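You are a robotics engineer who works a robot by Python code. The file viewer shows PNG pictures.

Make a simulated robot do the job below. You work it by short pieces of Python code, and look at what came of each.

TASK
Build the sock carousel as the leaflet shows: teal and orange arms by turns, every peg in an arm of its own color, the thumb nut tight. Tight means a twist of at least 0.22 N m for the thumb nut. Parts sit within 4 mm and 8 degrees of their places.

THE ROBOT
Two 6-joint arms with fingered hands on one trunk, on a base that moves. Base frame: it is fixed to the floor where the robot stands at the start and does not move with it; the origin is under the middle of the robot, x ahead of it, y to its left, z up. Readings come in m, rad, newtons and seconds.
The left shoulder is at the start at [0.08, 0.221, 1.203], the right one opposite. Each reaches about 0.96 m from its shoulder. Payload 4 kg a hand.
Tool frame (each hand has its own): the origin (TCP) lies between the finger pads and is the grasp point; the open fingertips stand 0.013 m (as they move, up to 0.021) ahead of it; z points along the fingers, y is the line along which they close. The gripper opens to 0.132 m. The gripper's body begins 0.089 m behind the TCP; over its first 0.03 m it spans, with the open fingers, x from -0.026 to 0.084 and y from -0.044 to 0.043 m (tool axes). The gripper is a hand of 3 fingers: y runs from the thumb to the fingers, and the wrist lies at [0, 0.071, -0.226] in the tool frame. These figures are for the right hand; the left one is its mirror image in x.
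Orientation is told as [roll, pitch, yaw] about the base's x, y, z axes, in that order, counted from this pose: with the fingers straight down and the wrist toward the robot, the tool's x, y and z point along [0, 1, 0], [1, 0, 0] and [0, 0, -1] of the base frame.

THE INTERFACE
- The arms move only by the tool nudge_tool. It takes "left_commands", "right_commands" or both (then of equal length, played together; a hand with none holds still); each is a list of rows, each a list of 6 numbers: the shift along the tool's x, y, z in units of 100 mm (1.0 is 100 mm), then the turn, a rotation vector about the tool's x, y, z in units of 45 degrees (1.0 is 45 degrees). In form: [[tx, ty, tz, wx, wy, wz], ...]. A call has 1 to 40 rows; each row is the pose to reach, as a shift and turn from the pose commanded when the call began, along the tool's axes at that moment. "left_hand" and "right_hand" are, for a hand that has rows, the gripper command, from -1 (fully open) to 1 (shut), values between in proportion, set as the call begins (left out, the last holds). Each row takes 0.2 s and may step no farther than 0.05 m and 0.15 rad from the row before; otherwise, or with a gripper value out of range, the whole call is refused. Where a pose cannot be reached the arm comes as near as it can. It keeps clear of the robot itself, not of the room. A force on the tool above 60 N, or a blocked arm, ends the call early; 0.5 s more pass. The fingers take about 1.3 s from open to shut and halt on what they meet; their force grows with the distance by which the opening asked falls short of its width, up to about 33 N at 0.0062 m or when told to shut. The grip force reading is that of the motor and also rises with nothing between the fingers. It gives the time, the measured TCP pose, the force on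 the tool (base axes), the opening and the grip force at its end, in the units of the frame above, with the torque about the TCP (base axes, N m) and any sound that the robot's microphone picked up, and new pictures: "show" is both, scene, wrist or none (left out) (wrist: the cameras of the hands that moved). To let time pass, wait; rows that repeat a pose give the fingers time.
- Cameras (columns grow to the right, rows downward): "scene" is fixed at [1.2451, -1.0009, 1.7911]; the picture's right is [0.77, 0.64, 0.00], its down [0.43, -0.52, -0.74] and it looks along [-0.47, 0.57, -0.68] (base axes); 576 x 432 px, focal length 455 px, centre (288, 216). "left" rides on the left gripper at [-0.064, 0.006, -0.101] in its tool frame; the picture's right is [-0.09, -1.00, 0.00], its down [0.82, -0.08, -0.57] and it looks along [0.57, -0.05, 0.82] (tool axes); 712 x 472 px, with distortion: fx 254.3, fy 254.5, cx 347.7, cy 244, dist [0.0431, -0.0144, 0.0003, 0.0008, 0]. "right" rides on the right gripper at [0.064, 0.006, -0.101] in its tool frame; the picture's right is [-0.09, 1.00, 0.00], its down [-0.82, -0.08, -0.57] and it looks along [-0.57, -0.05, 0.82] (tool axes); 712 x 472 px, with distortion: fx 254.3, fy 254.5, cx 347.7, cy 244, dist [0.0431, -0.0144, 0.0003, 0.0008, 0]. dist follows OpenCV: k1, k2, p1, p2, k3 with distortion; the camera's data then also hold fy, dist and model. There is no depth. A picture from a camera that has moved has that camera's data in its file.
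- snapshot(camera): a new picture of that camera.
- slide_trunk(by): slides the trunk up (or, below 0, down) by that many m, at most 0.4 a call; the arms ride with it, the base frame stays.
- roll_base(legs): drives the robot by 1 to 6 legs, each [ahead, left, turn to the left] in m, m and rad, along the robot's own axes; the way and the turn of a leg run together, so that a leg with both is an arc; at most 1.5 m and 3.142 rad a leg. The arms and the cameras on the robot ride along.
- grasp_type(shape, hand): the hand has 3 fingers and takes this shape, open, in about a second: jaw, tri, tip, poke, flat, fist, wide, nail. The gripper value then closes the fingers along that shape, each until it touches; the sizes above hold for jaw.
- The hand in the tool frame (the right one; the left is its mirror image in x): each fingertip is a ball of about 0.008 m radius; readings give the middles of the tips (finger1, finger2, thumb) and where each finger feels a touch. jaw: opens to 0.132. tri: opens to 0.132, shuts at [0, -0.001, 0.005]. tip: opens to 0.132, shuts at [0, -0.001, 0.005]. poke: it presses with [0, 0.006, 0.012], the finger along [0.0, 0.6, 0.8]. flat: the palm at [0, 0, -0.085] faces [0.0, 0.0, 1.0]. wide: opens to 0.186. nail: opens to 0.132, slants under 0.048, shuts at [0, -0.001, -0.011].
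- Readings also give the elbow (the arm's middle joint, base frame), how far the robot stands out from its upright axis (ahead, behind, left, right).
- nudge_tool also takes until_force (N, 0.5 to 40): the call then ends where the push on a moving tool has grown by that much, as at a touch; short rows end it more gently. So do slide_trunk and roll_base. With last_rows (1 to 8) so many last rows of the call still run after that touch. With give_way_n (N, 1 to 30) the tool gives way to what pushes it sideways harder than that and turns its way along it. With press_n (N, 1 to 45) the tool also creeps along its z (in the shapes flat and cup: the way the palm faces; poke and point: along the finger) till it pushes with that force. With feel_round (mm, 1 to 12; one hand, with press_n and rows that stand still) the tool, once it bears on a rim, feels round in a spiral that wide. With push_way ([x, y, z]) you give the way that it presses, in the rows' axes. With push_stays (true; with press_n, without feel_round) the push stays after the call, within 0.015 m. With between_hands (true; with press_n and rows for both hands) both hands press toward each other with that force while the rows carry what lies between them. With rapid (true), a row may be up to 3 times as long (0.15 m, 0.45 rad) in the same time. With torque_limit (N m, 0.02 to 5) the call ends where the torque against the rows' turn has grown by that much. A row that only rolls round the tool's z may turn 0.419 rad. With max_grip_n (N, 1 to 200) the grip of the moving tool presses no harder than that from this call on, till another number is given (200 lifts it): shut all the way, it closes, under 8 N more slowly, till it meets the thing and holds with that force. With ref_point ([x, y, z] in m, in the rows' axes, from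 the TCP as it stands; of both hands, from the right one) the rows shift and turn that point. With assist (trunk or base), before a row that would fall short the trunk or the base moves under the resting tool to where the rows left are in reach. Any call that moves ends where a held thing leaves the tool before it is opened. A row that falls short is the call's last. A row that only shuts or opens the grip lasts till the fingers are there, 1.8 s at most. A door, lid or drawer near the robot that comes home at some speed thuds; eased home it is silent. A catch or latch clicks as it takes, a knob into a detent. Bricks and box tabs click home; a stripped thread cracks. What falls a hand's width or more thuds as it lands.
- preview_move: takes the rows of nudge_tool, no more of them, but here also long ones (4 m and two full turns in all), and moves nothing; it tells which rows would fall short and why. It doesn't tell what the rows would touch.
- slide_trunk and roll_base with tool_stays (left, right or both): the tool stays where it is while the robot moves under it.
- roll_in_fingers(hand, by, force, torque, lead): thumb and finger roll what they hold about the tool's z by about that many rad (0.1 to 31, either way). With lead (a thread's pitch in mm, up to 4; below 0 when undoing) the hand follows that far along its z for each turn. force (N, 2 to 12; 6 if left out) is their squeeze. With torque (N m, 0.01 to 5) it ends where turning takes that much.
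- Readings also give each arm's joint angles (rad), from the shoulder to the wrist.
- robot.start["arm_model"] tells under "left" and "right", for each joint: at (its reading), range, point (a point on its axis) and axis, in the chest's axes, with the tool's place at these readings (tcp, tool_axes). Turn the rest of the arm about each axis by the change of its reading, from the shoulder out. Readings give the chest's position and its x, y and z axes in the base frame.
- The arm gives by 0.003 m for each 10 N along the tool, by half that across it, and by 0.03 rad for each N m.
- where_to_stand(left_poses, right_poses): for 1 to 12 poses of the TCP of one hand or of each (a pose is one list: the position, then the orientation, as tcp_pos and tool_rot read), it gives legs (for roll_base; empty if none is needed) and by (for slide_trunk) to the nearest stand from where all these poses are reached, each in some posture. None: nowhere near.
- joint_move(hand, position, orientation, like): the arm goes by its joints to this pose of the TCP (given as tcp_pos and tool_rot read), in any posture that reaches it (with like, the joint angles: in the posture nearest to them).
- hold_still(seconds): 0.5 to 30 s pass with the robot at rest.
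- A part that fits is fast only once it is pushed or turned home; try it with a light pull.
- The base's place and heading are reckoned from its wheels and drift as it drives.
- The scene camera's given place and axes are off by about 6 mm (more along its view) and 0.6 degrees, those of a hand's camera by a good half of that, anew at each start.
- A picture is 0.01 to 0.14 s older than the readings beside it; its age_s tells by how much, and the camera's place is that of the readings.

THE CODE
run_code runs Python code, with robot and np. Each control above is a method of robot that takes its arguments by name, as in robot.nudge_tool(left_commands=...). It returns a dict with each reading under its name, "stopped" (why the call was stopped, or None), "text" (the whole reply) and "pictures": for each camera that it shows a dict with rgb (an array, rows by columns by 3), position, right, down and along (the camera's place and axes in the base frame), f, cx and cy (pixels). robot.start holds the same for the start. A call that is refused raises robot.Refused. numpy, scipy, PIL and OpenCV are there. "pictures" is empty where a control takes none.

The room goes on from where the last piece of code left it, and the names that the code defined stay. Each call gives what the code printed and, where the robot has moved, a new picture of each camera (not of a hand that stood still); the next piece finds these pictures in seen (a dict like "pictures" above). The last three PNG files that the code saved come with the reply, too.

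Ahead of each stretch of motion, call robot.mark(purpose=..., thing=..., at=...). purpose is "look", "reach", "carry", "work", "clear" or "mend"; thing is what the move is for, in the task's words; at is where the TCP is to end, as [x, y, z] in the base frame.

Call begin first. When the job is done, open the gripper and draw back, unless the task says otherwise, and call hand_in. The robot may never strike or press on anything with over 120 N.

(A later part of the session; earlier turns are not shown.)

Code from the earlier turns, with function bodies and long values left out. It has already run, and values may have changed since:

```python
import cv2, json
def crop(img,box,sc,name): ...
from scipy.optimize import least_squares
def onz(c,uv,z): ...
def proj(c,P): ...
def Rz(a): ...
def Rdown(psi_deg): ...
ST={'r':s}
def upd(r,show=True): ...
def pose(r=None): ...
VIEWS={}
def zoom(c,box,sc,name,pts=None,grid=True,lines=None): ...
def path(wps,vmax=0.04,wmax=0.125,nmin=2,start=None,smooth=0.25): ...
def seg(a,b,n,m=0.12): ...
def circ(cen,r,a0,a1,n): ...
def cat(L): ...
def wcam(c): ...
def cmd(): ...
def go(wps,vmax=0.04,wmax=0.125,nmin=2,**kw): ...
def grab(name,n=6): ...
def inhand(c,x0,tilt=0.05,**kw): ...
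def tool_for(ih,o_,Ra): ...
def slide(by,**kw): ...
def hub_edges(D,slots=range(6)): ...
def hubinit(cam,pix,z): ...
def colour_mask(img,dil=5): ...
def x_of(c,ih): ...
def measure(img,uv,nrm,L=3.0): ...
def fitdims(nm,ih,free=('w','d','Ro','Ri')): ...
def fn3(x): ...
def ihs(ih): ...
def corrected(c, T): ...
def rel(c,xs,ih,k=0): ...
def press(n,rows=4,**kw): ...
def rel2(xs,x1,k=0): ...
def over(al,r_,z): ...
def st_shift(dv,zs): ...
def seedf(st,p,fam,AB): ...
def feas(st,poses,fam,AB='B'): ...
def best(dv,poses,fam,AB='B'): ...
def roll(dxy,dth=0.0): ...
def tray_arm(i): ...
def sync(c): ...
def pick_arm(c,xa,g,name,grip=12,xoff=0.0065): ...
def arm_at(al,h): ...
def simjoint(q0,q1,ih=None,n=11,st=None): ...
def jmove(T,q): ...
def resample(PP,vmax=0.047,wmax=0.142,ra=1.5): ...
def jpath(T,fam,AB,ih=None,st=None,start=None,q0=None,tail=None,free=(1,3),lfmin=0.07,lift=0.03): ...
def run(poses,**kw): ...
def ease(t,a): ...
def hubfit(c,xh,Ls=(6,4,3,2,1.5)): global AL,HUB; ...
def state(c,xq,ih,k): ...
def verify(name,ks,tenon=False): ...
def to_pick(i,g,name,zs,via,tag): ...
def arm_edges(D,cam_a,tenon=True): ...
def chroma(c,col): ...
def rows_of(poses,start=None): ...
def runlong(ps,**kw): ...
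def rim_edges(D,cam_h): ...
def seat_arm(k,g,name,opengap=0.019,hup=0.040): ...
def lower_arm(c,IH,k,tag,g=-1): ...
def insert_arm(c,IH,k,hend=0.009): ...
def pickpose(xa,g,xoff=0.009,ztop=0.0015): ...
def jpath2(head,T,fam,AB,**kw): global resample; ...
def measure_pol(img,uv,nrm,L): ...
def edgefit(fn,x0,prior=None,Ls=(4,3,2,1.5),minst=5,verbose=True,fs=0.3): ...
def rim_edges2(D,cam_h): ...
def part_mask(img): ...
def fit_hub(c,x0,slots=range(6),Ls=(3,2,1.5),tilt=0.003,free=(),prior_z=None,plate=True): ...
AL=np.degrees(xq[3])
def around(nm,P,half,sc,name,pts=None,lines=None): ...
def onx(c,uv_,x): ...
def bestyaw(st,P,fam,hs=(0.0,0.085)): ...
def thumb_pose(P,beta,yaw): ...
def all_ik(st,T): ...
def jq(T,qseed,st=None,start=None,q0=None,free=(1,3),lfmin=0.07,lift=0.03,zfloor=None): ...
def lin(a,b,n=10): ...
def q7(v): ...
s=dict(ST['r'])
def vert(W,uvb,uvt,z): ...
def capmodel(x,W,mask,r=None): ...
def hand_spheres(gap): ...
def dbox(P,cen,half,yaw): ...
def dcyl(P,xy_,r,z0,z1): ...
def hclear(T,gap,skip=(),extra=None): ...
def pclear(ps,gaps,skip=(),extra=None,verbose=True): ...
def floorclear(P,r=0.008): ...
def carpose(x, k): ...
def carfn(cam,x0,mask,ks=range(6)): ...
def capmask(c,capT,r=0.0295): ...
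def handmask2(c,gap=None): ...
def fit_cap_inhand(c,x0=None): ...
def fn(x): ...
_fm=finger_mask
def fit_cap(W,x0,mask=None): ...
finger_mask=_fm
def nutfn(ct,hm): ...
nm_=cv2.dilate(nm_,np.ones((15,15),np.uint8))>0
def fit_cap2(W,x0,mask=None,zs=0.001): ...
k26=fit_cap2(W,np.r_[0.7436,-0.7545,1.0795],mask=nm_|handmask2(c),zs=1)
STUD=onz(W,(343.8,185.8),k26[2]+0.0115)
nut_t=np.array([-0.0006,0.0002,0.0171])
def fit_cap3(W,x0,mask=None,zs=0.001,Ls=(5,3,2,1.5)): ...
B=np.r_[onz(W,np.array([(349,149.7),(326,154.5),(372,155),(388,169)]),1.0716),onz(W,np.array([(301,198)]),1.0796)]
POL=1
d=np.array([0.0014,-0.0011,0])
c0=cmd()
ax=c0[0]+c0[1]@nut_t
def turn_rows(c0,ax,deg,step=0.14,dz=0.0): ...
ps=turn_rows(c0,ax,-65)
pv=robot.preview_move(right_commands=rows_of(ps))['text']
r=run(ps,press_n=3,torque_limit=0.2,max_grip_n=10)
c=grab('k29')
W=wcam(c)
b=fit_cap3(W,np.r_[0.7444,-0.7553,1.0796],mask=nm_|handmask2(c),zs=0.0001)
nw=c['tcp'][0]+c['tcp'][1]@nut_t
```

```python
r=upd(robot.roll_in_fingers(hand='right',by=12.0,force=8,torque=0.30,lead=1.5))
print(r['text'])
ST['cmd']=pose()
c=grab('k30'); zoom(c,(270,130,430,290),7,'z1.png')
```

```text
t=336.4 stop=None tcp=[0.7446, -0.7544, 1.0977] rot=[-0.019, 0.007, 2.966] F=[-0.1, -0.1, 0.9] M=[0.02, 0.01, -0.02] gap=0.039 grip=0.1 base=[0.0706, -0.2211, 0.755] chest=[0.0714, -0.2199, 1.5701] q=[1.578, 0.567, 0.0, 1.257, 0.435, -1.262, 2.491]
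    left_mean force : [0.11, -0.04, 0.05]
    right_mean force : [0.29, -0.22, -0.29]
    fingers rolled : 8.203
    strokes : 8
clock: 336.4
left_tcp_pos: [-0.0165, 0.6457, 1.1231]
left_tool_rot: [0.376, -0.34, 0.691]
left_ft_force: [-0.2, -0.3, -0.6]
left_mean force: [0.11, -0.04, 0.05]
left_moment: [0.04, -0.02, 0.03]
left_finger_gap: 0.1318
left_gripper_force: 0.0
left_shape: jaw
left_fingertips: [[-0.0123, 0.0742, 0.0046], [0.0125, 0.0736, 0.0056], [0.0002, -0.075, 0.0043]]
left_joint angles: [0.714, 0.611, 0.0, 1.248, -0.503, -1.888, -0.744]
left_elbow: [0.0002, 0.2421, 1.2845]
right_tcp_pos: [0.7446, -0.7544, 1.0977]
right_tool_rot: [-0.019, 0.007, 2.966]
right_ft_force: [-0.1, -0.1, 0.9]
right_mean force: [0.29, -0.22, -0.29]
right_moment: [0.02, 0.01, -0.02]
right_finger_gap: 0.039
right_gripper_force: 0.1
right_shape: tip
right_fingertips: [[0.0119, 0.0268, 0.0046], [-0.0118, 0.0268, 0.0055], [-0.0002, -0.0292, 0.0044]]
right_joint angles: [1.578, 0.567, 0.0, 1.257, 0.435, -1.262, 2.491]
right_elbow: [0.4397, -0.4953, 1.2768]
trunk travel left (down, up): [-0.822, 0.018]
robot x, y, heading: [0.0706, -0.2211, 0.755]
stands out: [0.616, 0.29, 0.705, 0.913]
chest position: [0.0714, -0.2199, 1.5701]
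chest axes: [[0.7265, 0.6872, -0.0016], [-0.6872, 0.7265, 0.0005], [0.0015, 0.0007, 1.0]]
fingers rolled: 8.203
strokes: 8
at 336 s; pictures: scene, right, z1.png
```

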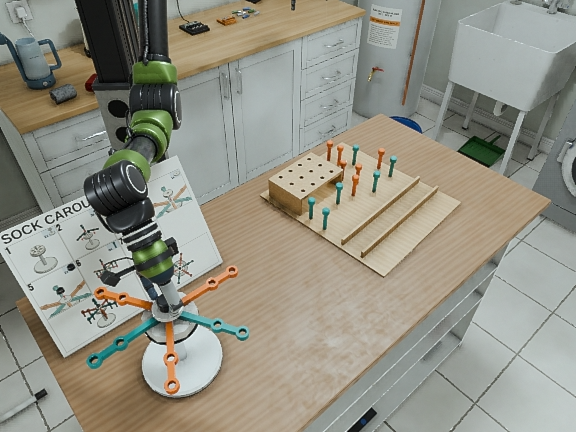

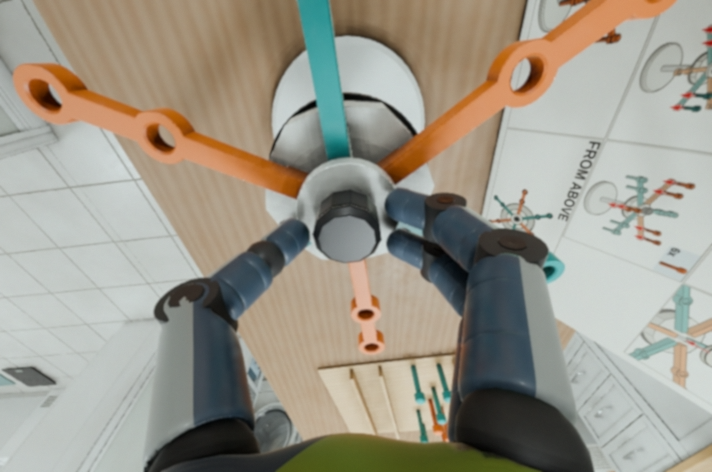

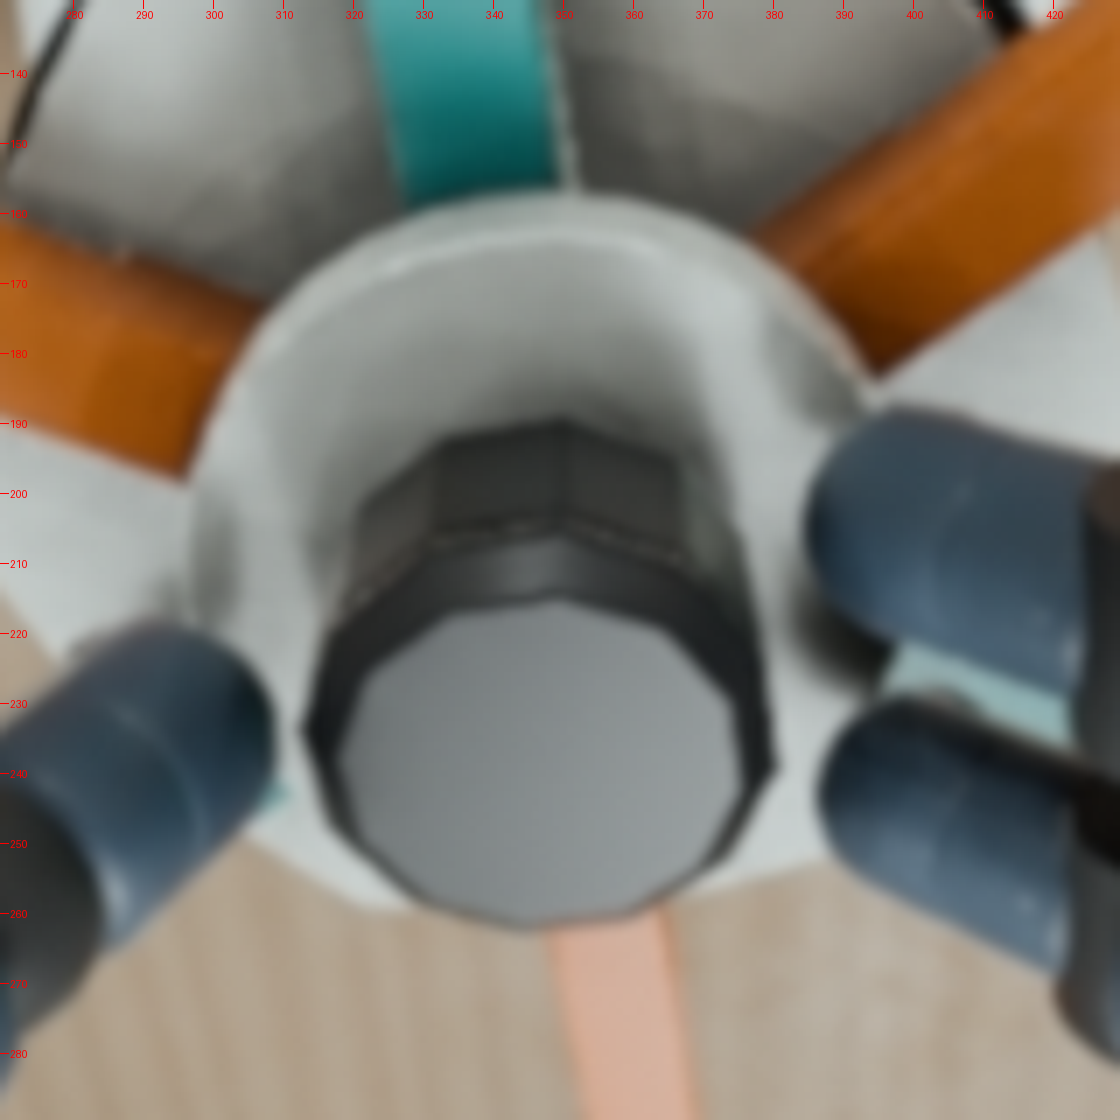

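```python
def nutcap(nm,spin=None,show=None):
    c=VIEWS[nm]; W=wcam(c); hm=handmask2(c,gap=c['tips'][0][1]-c['tips'][2][1]-0.016)
    d=W['position']-STUD; a0=np.arctan2(d[1],d[0])
    def fn(x):
        R=Rz(a0+x[3]); a=np.radians(np.arange(13)*30-15)
        top=np.c_[0.0138*np.cos(a),0.0138*np.sin(a),0.022+0*a]; bot=np.c_[0.0168*np.cos(a),0.0168*np.sin(a),0*a]
        L=[seg(top[i],top[i+1],4,0.25) for i in range(12)]+[seg(bot[i%12],bot[(i+1)%12],5,0.25) for i in (11,0,1)]
        X,T=cat(L); return [(W,X@R.T+x[:3],T@R.T,None)]
    best=None
    x0=np.r_[c['tcp'][0]+c['tcp'][1]@nut_t]
    for sp in np.radians([-12,-6,0,6,12]):
        x=edgefit(fn,np.r_[x0,sp],Ls=(4,3,2,1.5),minst=2,verbose=False,prior=lambda x:np.zeros(1))
        X,T=fn(x)[0][1:3]; uv_=proj(W,X); t=proj(W,X+1e-4*T)-uv_; t/=np.linalg.norm(t,axis=1)[:,None]; off,st_,_=measure(W['rgb'].astype(float),uv_,np.c_[t[:,1],-t[:,0]],1.5)
        e=np.mean(np.minimum(np.abs(off),1))
        if best is None or e<best[0]: best=(e,x,uv_)
    e,x,uv_=best
    m_=np.zeros((472,712),np.uint8); cv2.fillConvexPoly(m_,cv2.convexHull(uv_.round().astype(np.int32)),1); m_=cv2.dilate(m_,np.ones((15,15),np.uint8))>0
    b=fit_cap3(W,np.r_[x[:2],1.0796],mask=m_|hm,zs=0.00001)
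    # put both on one axis: slide nut along its ray
    o=W['position']; v=x[:3]-o; dd=d[:2]/np.linalg.norm(d[:2]); t=((b[:2]-o[:2])@dd)/(v[:2]@dd); xn_=o+v*t
    print(nm,'e %.2f'%e,'nut',x[:3].round(4),'spin %.1f'%((np.degrees(a0+x[3]))%30),'cap',b.round(4),'coaxial gap mm %.2f'%((xn_[2]-b[2])*1e3))
    if show: zoom(c,(270,130,430,290),7,show,pts=np.r_[uv_,ST['used']])
    return x,b
c=VIEWS['k30']; sync(c)
for nm in ('k28','k29'): nutcap(nm)
nutcap('k30',show='z1.png')
s_=robot.snapshot(camera='scene')['pictures']['scene']['rgb']; crop(s_,(80,240,260,400),6,'z2.png')
```

```text
sync [ 0.1  0.5 -0.2]
fit n=60 med=0.10 in=1.00
k28 e 0.29 nut [ 0.7446 -0.7552  1.0823] spin 8.9 cap [ 0.7446 -0.756   1.0796] coaxial gap mm 3.76
fit n=58 med=0.08 in=1.00
k29 e 0.31 nut [ 0.744  -0.7541  1.0814] spin 5.4 cap [ 0.7429 -0.7552  1.0796] coaxial gap mm 4.49
fit n=59 med=0.09 in=1.00
k30 e 0.37 nut [ 0.7454 -0.7546  1.0815] spin 24.1 cap [ 0.7447 -0.7552  1.0796] coaxial gap mm 3.25
at 336 s; pictures: z1.png, z2.png
```

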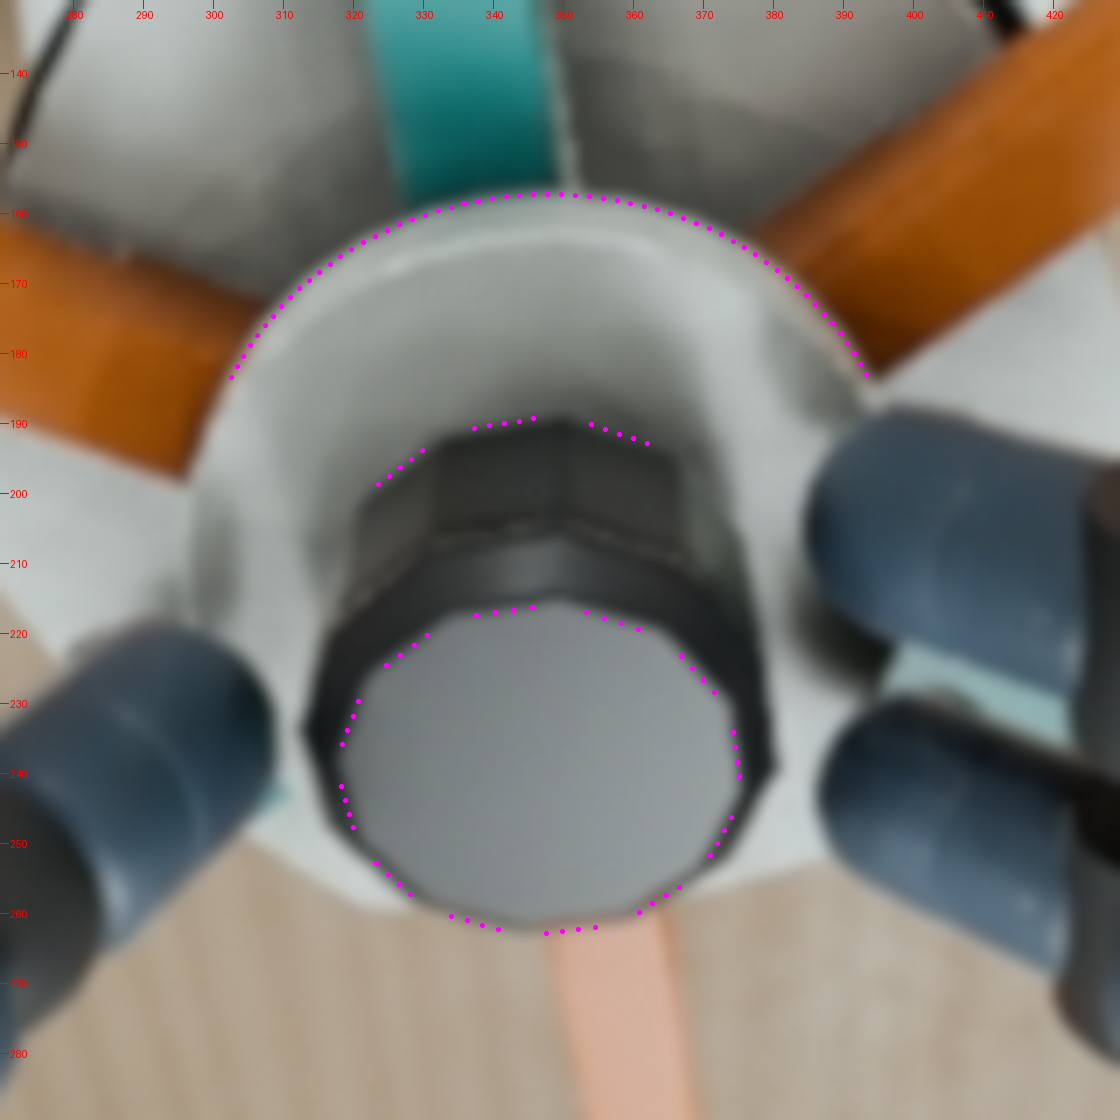

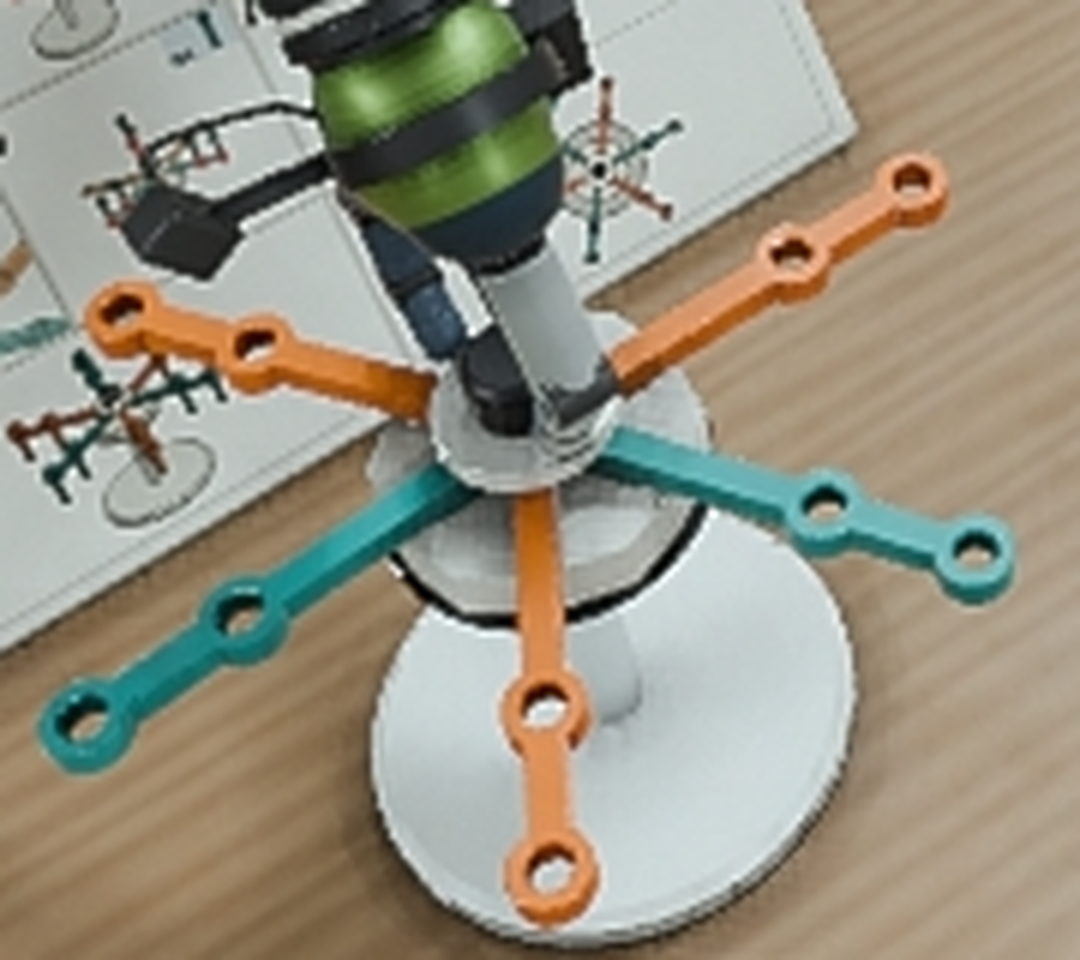

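```python
AX=np.array([0.7452,-0.7550]); ZT=1.0972
def psi_of(R): return np.degrees(np.arctan2(R[1,1],R[0,1]))
def unw(p): return p-360 if p>0 else p
def roll_rows(c0,deg,step):
    n=max(2,int(np.ceil(abs(np.radians(deg))/step))+1); u=np.linspace(0,1,n*20+1); v=np.minimum(1,np.minimum(u,1-u)*n/1.0); s_=np.r_[0,np.cumsum(v[1:]+v[:-1])]; s_/=s_[-1]
    return [(c0[0].copy(),c0[1]@Rz(-np.radians(deg)*s_[20*i])) for i in range(1,n+1)]
def back_to(psi,z,gap=0.043):
    T=(np.r_[AX,z],Rdown(psi)); c0=cmd()
    ps=path([T],vmax=0.01,wmax=0.145,start=c0)
    if ST['r']['right_gripper_force']>1: ps=[c0]+ps
    return run(ps,gap=gap)
r=back_to(-116,ZT)
c=grab('k31'); x,b=nutcap('k31',show='z1.png'); print('tcp',c['tcp'][0])
```

```text
check n=11 err=0.0000 margin=0.19 leaflet=0.053 dq=0.14 qend=[ 1.6   0.88  0.7   0.66 -1.82  1.27]
t=339.0 stop=None tcp=[0.7454, -0.7548, 1.0957] rot=[0.002, -0.001, -2.027] F=[-0.1, -0.4, 0.0] M=[-0.01, -0.01, -0.01] gap=0.0429 grip=0.0 base=[0.0706, -0.2211, 0.755] chest=[0.0718, -0.2203, 1.5701] q=[1.609, 0.881, 0.0, 0.688, 0.66, -1.819, 1.258]
   read-cmd mm [ 0.2  0.2 -1.5] mrad [-2. -1. -2.]
fit n=62 med=0.09 in=1.00
k31 e 0.23 nut [ 0.7447 -0.7533  1.0818] spin 24.5 cap [ 0.7444 -0.7537  1.0796] coaxial gap mm 2.23
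tcp [ 0.7452 -0.755   1.0972]
at 339 s; pictures: scene, right, z1.png
```

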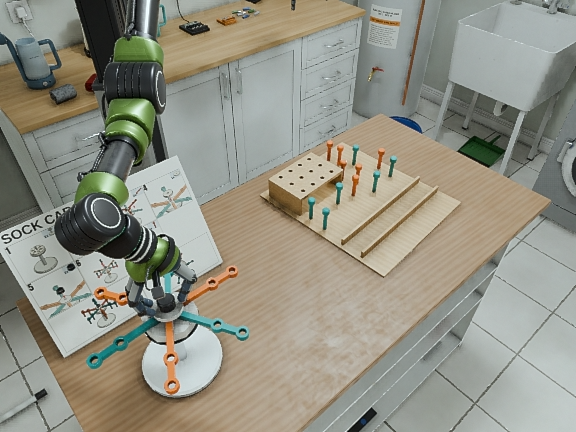

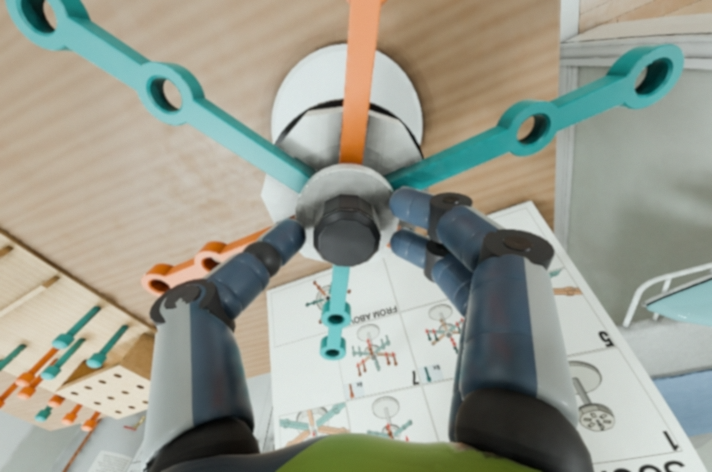

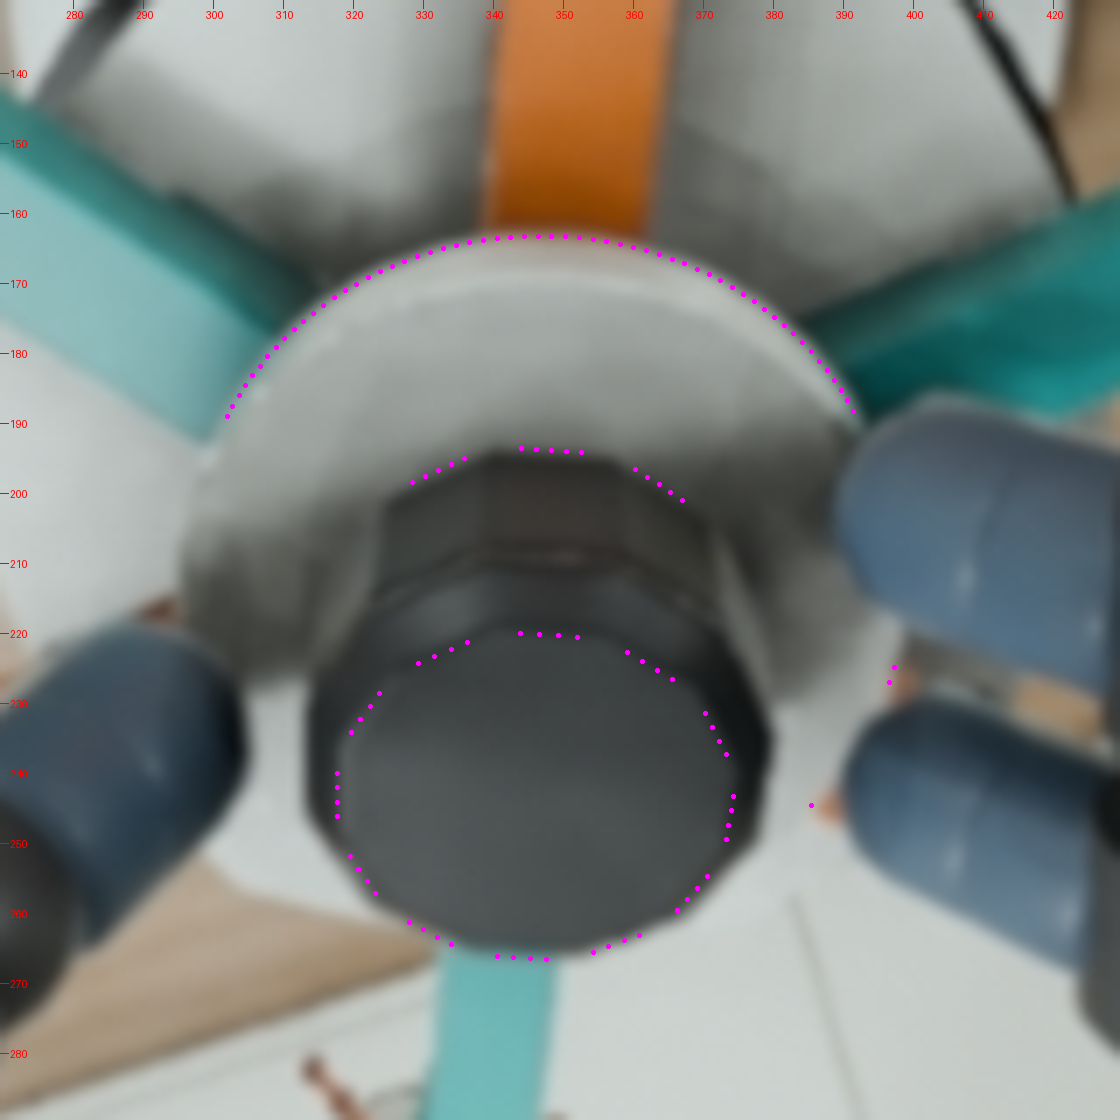

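```python
c0=cmd(); T=(c0[0]+[-0.0005,0.0012,0.0003],c0[1])
r=run([T],hand=1,max_grip_n=8)
ps=roll_rows(cmd(),-88,0.2); print(len(ps))
r=run(ps,torque_limit=0.15)
print(r['text'][-300:])
if not r['stopped']:
    c0=cmd(); r=run([(c0[0]+[0,0,0.0008*(i+1)],c0[1]) for i in range(4)],until_force=3)
    print(r['text'][-300:])
c=grab('k32'); x,b=nutcap('k32',show='z1.png'); print('tcp',c['tcp'][0])
```

```text
check n=1 err=0.0000 margin=0.18 leaflet=0.137 dq=0.03 qend=[ 1.6   0.87  0.72  0.66 -1.83  1.27]
t=339.7 stop=None tcp=[0.7448, -0.7546, 1.0964] rot=[0.0, -0.001, -2.027] F=[0.5, 0.7, 0.4] M=[0.04, -0.01, 0.02] gap=0.028 grip=0.0 base=[0.0706, -0.2211, 0.755] chest=[0.0718, -0.2201, 1.5701] q=[1.607, 0.881, 0.0, 0.689, 0.66, -1.82, 1.262]
    right_touch : [None, [-0.0079, 0.0162, 0.0054], [-0.0004, -0.0156, 0.0028]]
   read-cmd mm [ 0.1 -0.8 -1.1] mrad [-1.  0. -2.]
9
check n=9 err=0.0000 margin=0.21 leaflet=0.045 dq=0.21 qend=[ 1.54  0.54  1.31  0.25 -1.19  2.77]
t=342.1 stop=None tcp=[0.7451, -0.7552, 1.0958] rot=[0.006, 0.008, 2.719] F=[-1.3, 0.3, -1.1] M=[-0.03, 0.03, 0.03] gap=0.0251 grip=5.5 base=[0.0706, -0.2211, 0.755] chest=[0.0718, -0.2202, 1.5701] q=[1.545, 0.534, 0.0, 1.311, 0.25, -1.182, 2.759]
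    right_touch : [[0.0096, 0.0149, 0.0058], [-0.0086, 0.0147, 0.005], [-0.0004, -0.0162, 0.0044]]
   read-cmd mm [ 0.4 -1.4 -1.7] mrad [-9. -5. -4.]
bout the tool's z of: [0.175, -1.92]
trunk travel left (down, up): [-0.822, 0.018]
robot x, y, heading: [0.0706, -0.2211, 0.755]
stands out: [0.616, 0.29, 0.704, 0.916]
chest position: [0.0718, -0.2202, 1.5701]
chest axes: [[0.7265, 0.6872, -0.0017], [-0.6872, 0.7265, 0.0008], [0.0018, 0.0005, 1.0]]
check n=4 err=0.0000 margin=0.23 leaflet=0.045 dq=0.01 qend=[ 1.54  0.54  1.32  0.25 -1.2   2.77]
t=343.6 stop=stopped in row 4 (right hand): the force on the tool changed by as much as was asked; the commanded pose now lies on the row's line, as far along as the tool got tcp=[0.745, -0.7551, 1.0956] rot=[0.005, 0.007, 2.725] F=[-0.1, -1.4, 0.7] M=[0.0, 0.0, 0.0] gap=0.0272 grip=5.9 base=[0.0706, -0.2211, 0.755] chest=[0.0716, -0.2202, 1.5702] q=[1.545, 0.534, 0.0, 1.309, 0.25, -1.182, 2.758]
    right_touch : [[0.0088, 0.0141, 0.0045], [-0.0076, 0.0153, 0.0047], [-0.0004, -0.0162, 0.0042]]
    stopped in row 4 (right hand) : the force on the tool changed by as much as was asked; the commanded pose now lies on the row's line, as far along as the tool got
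   read-cmd mm [ 0.3 -1.3 -1.9] mrad [-7. -4.  2.]
0.916]
chest position: [0.0716, -0.2202, 1.5702]
chest axes: [[0.7265, 0.6872, -0.0015], [-0.6872, 0.7265, 0.0008], [0.0016, 0.0005, 1.0]]
stopped in row 4 (right hand): the force on the tool changed by as much as was asked; the commanded pose now lies on the row's line, as far along as the tool got
fit n=60 med=0.10 in=0.93
k32 e 0.29 nut [ 0.7451 -0.7536  1.0816] spin 1.3 cap [ 0.7443 -0.7541  1.0796] coaxial gap mm 3.49
tcp [ 0.7447 -0.7538  1.0975]
at 344 s; pictures: scene, right, z1.png
```

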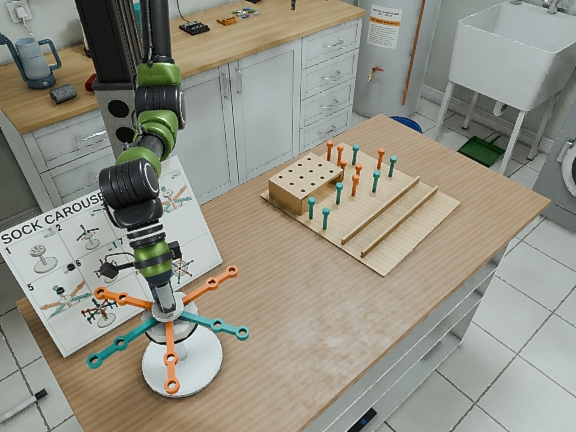

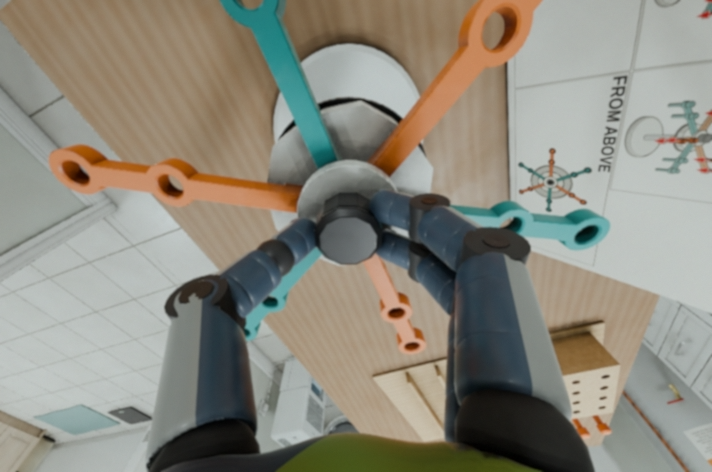

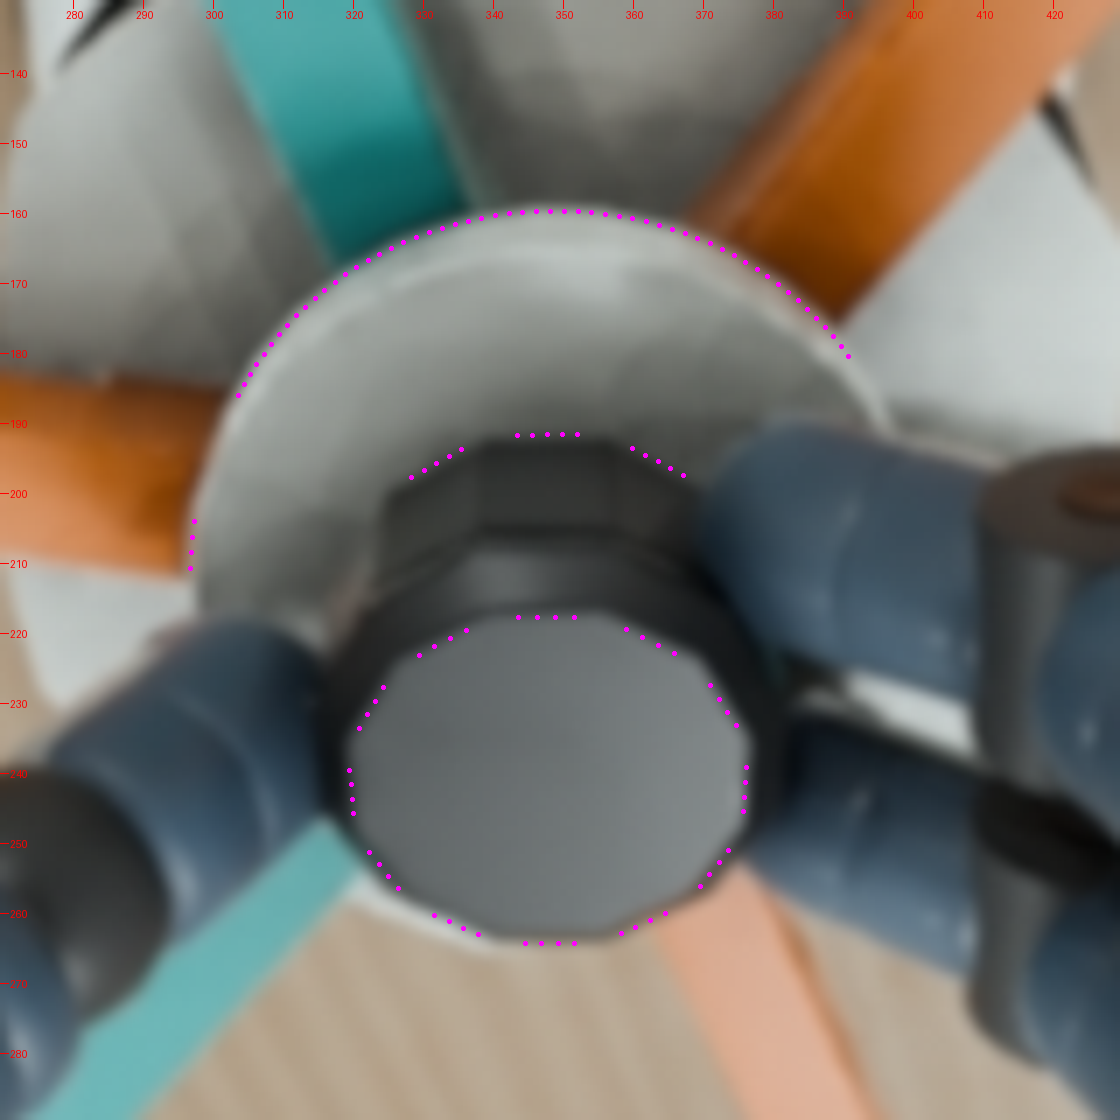

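```python
sync(VIEWS['k32'])
import io,contextlib
def quiet(f,*a,**k):
    with contextlib.redirect_stdout(io.StringIO()): return f(*a,**k)
def brief(tag):
    r=ST['r']; ex=[(k,r[k]) for k in r if k not in s and 'touch' not in k and 'mean' not in k and k!='pictures']
    print(tag,'t=%.1f'%r['clock'],r['right_tcp_pos'],'psi %.0f'%unw(psi_of(pose()[1])),'F',r['right_ft_force'],'M',r['right_moment'],'grip',r['right_gripper_force'],'stop',r['stopped'],ex)
NS=[0]
def stroke(grip=9,tl=0.15,step=0.2,deg=88):
    c0=cmd(); dpsi=-116-unw(psi_of(c0[1]))
    ps=[c0]+roll_rows(c0,dpsi,0.3)
    quiet(run,ps,gap=0.041); 
    NS[0]+=1; nm='n%d'%NS[0]; c=grab(nm); x,b=quiet(nutcap,nm)
    W=wcam(c); o=W['position']; d=o-STUD; dd=d[:2]/np.linalg.norm(d[:2]); v=x[:3]-o; t=((b[:2]-o[:2])@dd)/(v[:2]@dd); gap=(o+v*t)[2]-b[2]
    dz=x[:3]-c['tcp'][0]; print(nm,'gap %.2f'%(gap*1e3),'nut-tcp',(dz*1e3).round(1),'z',(x[2]+c['avg'][0][2]-c['tcp'][0][2]).round(4))
    corr=np.r_[dz[:2],0]
    T=(cmd()[0]+corr,cmd()[1]) if np.linalg.norm(corr)>0.001 else cmd()
    quiet(run,[T]*2,hand=1,max_grip_n=grip)
    r=quiet(run,roll_rows(cmd(),-deg,step),torque_limit=tl); brief('  turn')
    return r
for i in range(4):
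    r=stroke()
    if r['stopped']: break
c=grab('k33'); x,b=nutcap('k33',show='z1.png')
```

```text
sync [-0.2 -1.2 -1.5]
n1 gap 0.96 nut-tcp [ -0.    0.7 -16.8] z 1.08
  turn t=350.3 [0.7448, -0.7547, 1.0963] psi -204 F [0.9, -0.8, -0.1] M [-0.01, 0.01, 0.01] grip 8.9 stop None []
n2 gap 0.75 nut-tcp [ -0.4   0.5 -16.8] z 1.0801
  turn t=357.1 [0.7448, -0.7553, 1.0968] psi -204 F [0.5, -1.5, 0.1] M [0.02, 0.0, 0.02] grip 8.9 stop None []
n3 gap 0.39 nut-tcp [ -0.    0.4 -17.1] z 1.0793
  turn t=363.8 [0.7446, -0.7548, 1.0966] psi -204 F [1.4, -2.4, -0.6] M [0.02, 0.06, 0.01] grip 9.3 stop None []
n4 gap 0.32 nut-tcp [  0.2   0.  -16.7] z 1.0798
  turn t=370.6 [0.7453, -0.7551, 1.0962] psi -204 F [1.9, 0.8, 0.7] M [-0.01, 0.03, 0.03] grip 8.6 stop None []
fit n=59 med=0.09 in=1.00
k33 e 0.31 nut [ 0.7445 -0.7548  1.0785] spin 12.8 cap [ 0.7435 -0.7558  1.0796] coaxial gap mm 1.41
at 371 s; pictures: scene, z1.png
```

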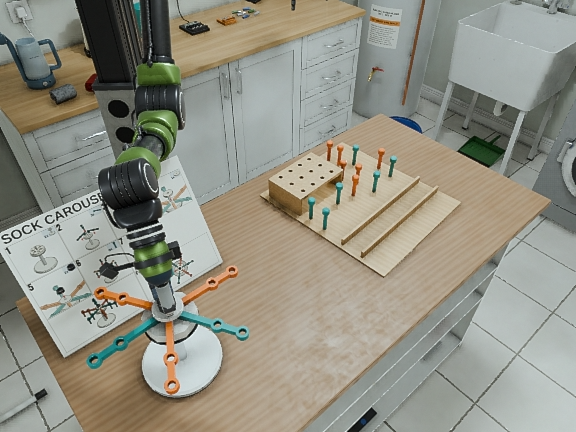

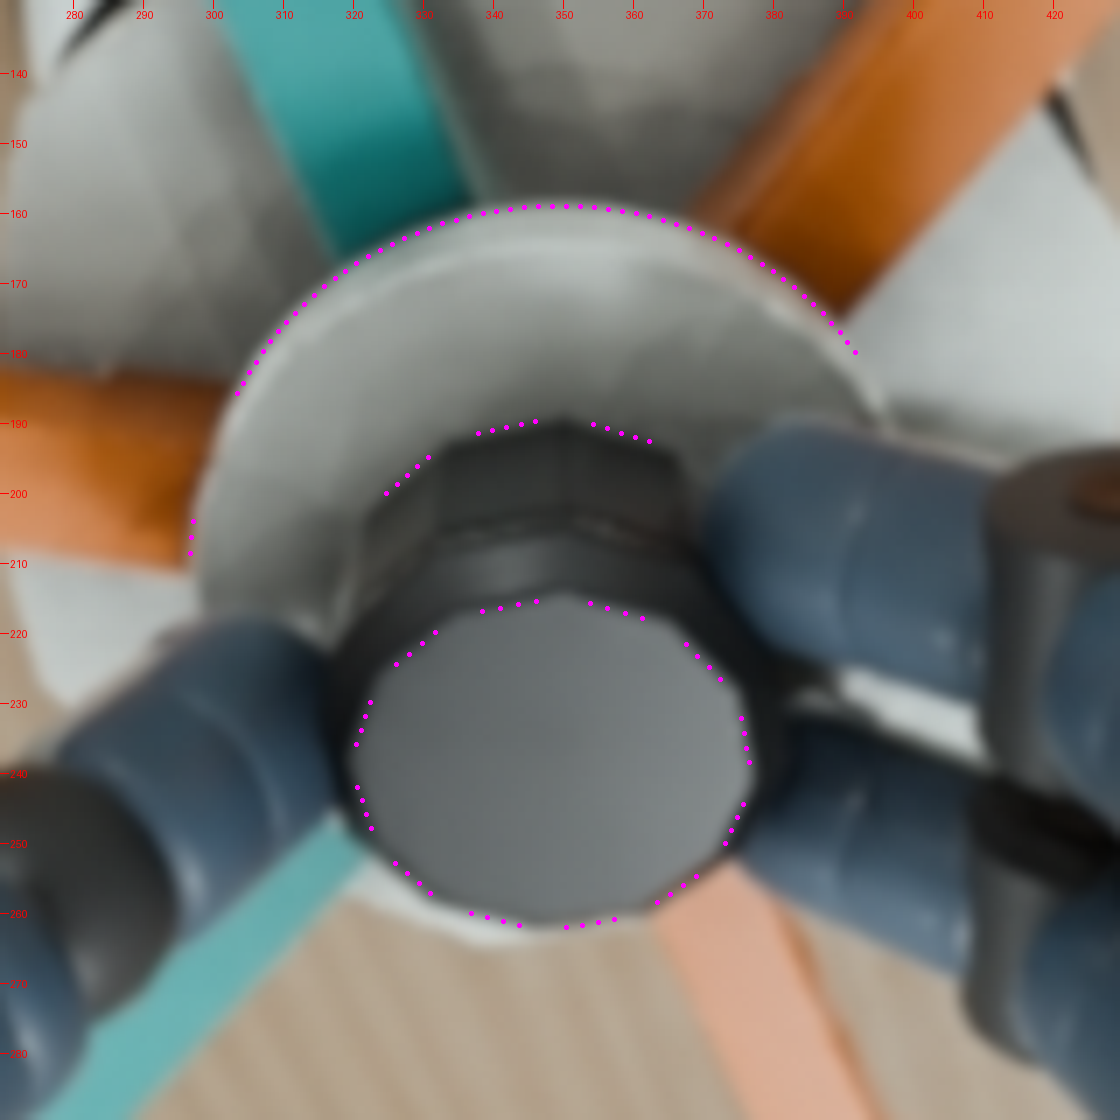

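```python
for i in range(4):
    r=stroke(step=0.17)
    if r['stopped']: break
c=grab('k34'); x,b=nutcap('k34',show='z1.png')
```

```text
n5 gap -0.02 nut-tcp [  0.9   0.1 -16.5] z 1.0804
  turn t=378.3 [0.7446, -0.7553, 1.0967] psi -204 F [1.3, -2.3, 0.0] M [0.0, 0.03, 0.06] grip 9.1 stop None []
n6 gap -0.97 nut-tcp [  0.4  -0.4 -18.2] z 1.0784
  turn t=386.8 [0.7447, -0.7554, 1.096] psi -204 F [1.6, -2.5, -0.3] M [-0.02, 0.0, 0.01] grip 8.8 stop None []
n7 gap -0.94 nut-tcp [  0.2   0.2 -18.3] z 1.078
  turn t=395.2 [0.7449, -0.7545, 1.0966] psi -204 F [1.8, -2.3, -1.8] M [-0.03, -0.02, 0.03] grip 8.9 stop None []
n8 gap -0.65 nut-tcp [  0.    0.2 -17.7] z 1.0792
  turn t=402.7 [0.7447, -0.7562, 1.0961] psi -204 F [1.5, -1.9, -0.4] M [0.01, -0.02, 0.04] grip 8.1 stop None []
fit n=59 med=0.09 in=1.00
k34 e 0.34 nut [ 0.7443 -0.7539  1.0777] spin 19.5 cap [ 0.7432 -0.7549  1.0796] coaxial gap mm 0.59
at 403 s; pictures: scene, z1.png
```

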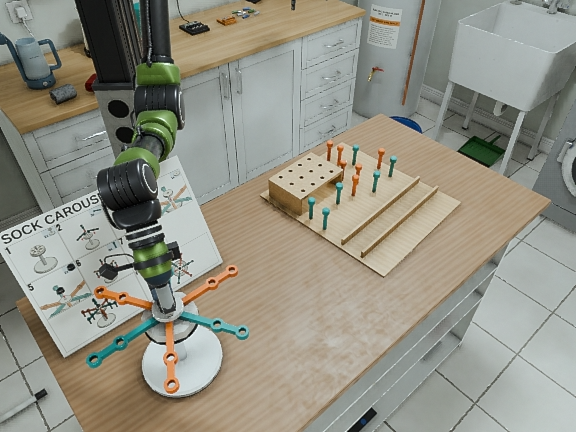

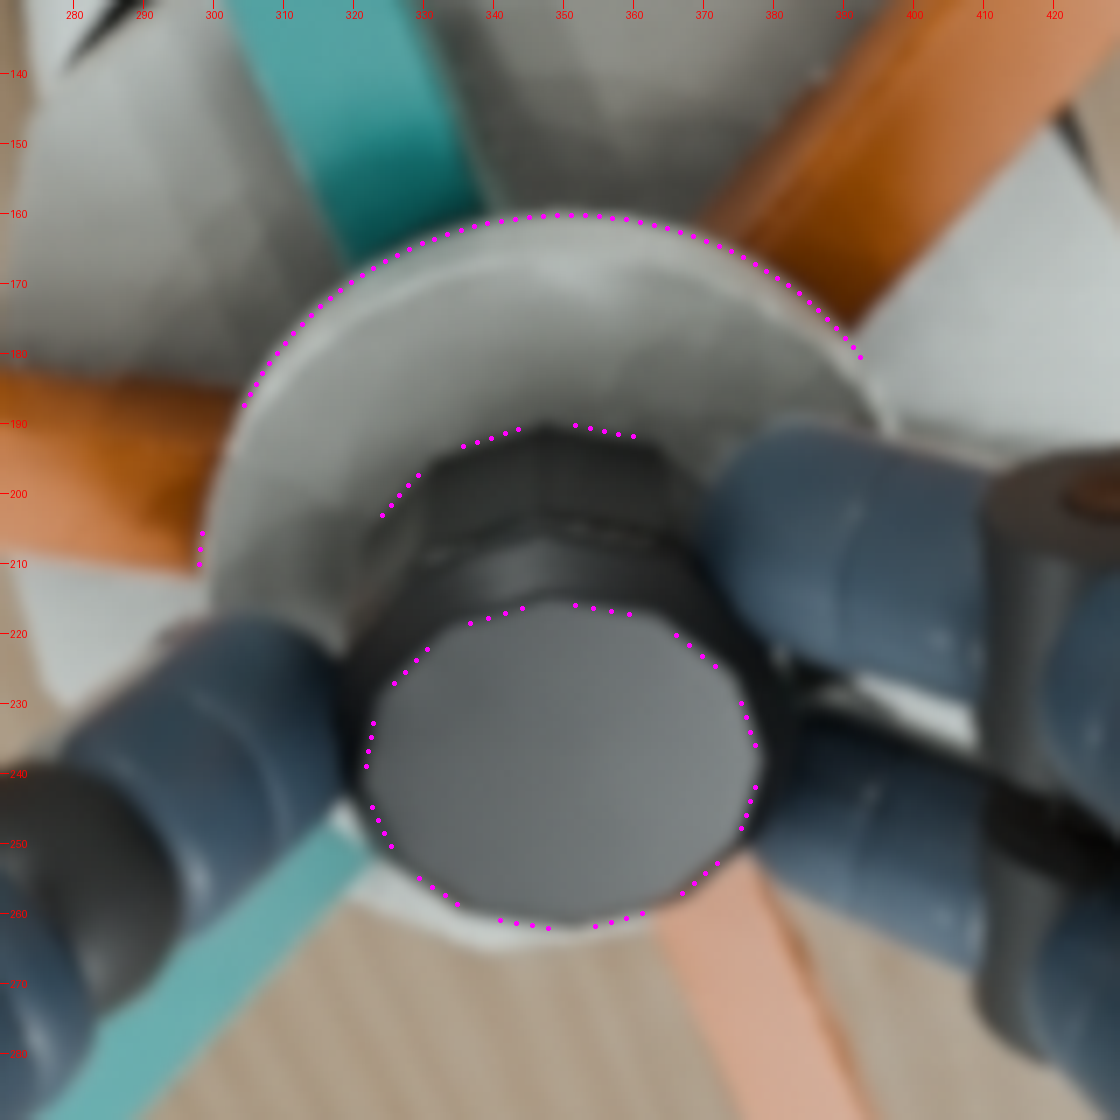

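```python
def hubnut(nm):
    global finger_mask
    c=VIEWS[nm]; x,b=quiet(nutcap,nm); W=wcam(c)
    finger_mask=lambda c_:handmask2(c_,0.04)|capmask(c_,(c_['tcp'][1].T@(b-c_['tcp'][0]),np.eye(3)))
    try: xq,ph=quiet(fit_hub,c,np.r_[b[:2],1.0545,np.radians(AL),0,0],slots=[],Ls=(4,3,2,1.5),prior_z=1e-5,tilt=1e-4)
    finally: finger_mask=_fm
    o=W['position']; d=o-STUD; dd=d[:2]/np.linalg.norm(d[:2]); out=[]
    for P in (x[:3]+[0,0,0.022],b):
        v=P-o; t=((xq[:2]-o[:2])@dd)/(v[:2]@dd); out.append((o+v*t)[2]-xq[2])
    print(nm,'nut top above hub %.1f  cap top above hub %.1f  AL %.1f'%(out[0]*1e3,out[1]*1e3,np.degrees(xq[3])))
for nm in ['k31']+['n%d'%i for i in range(1,NS[0]+1)]+['k29','k32','k33','k34']: hubnut(nm)
```

```text
k31 nut top above hub 47.8  cap top above hub 23.3  AL 143.3
n1 nut top above hub 45.9  cap top above hub 22.8  AL 142.9
n2 nut top above hub 45.9  cap top above hub 22.9  AL 143.4
n3 nut top above hub 45.4  cap top above hub 22.8  AL 142.8
n4 nut top above hub 45.5  cap top above hub 22.9  AL 143.3
n5 nut top above hub 45.1  cap top above hub 22.8  AL 143.3
n6 nut top above hub 43.9  cap top above hub 22.5  AL 142.2
n7 nut top above hub 43.9  cap top above hub 22.5  AL 142.4
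n8 nut top above hub 44.5  cap top above hub 22.8  AL 143.1
k29 nut top above hub 48.2  cap top above hub 21.4  AL 142.5
k32 nut top above hub 46.4  cap top above hub 21.3  AL 143.1
k33 nut top above hub 45.0  cap top above hub 21.4  AL 142.9
k34 nut top above hub 44.0  cap top above hub 21.2  AL 142.7
at 403 s; pictures: none, as the robot has not moved
```

```python
def stroke(grip=9,tl=0.15,step=0.2,deg=88,dz=-0.0003,turn=True):
    c0=cmd(); dpsi=-116-unw(psi_of(c0[1]))
    ps=[c0]+roll_rows(c0,dpsi,0.3)
    quiet(run,ps,gap=0.041)
    NS[0]+=1; nm='n%d'%NS[0]; c=grab(nm); hubnut(nm); x,b=quiet(nutcap,nm)
    corr=np.r_[(x[:3]-c['tcp'][0])[:2],0]
    T=(cmd()[0]+(corr if np.linalg.norm(corr)>0.001 else 0)+[0,0,dz],cmd()[1])
    quiet(run,[T]*2,hand=1,max_grip_n=grip)
    if not turn: return ST['r']
    r=quiet(run,roll_rows(cmd(),-deg,step),torque_limit=tl); brief('  turn')
    return r
for i in range(6):
    r=stroke(step=0.17,dz=-0.001 if i==0 else -0.0003)
    if r['stopped'] or r['right_moment'][2]>0.09: break
c=grab('k35'); x,b=nutcap('k35',show='z1.png'); hubnut('k35')
```

```text
n9 nut top above hub 43.7  cap top above hub 22.4  AL 143.3
  turn t=409.8 [0.7446, -0.7555, 1.0956] psi -204 F [2.0, -2.7, 0.2] M [-0.01, -0.02, 0.06] grip 8.8 stop None []
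n10 nut top above hub 42.7  cap top above hub 21.9  AL 142.3
  turn t=416.9 [0.7453, -0.7534, 1.0952] psi -183 F [1.4, -1.0, 0.5] M [0.0, 0.02, 0.06] grip 8.9 stop stopped in row 9 (right hand): the torque grew by the amount asked; the commanded pose is now the measured one [('stopped in row 9 (right hand)', 'the torque grew by the amount asked; the commanded pose is now the measured one')]
fit n=60 med=0.11 in=0.98
k35 e 0.36 nut [ 0.7443 -0.7561  1.0778] spin 14.2 cap [ 0.7438 -0.7572  1.0796] coaxial gap mm -0.04
k35 nut top above hub 44.4  cap top above hub 22.3  AL 134.1
at 417 s; pictures: scene, right, z1.png
```

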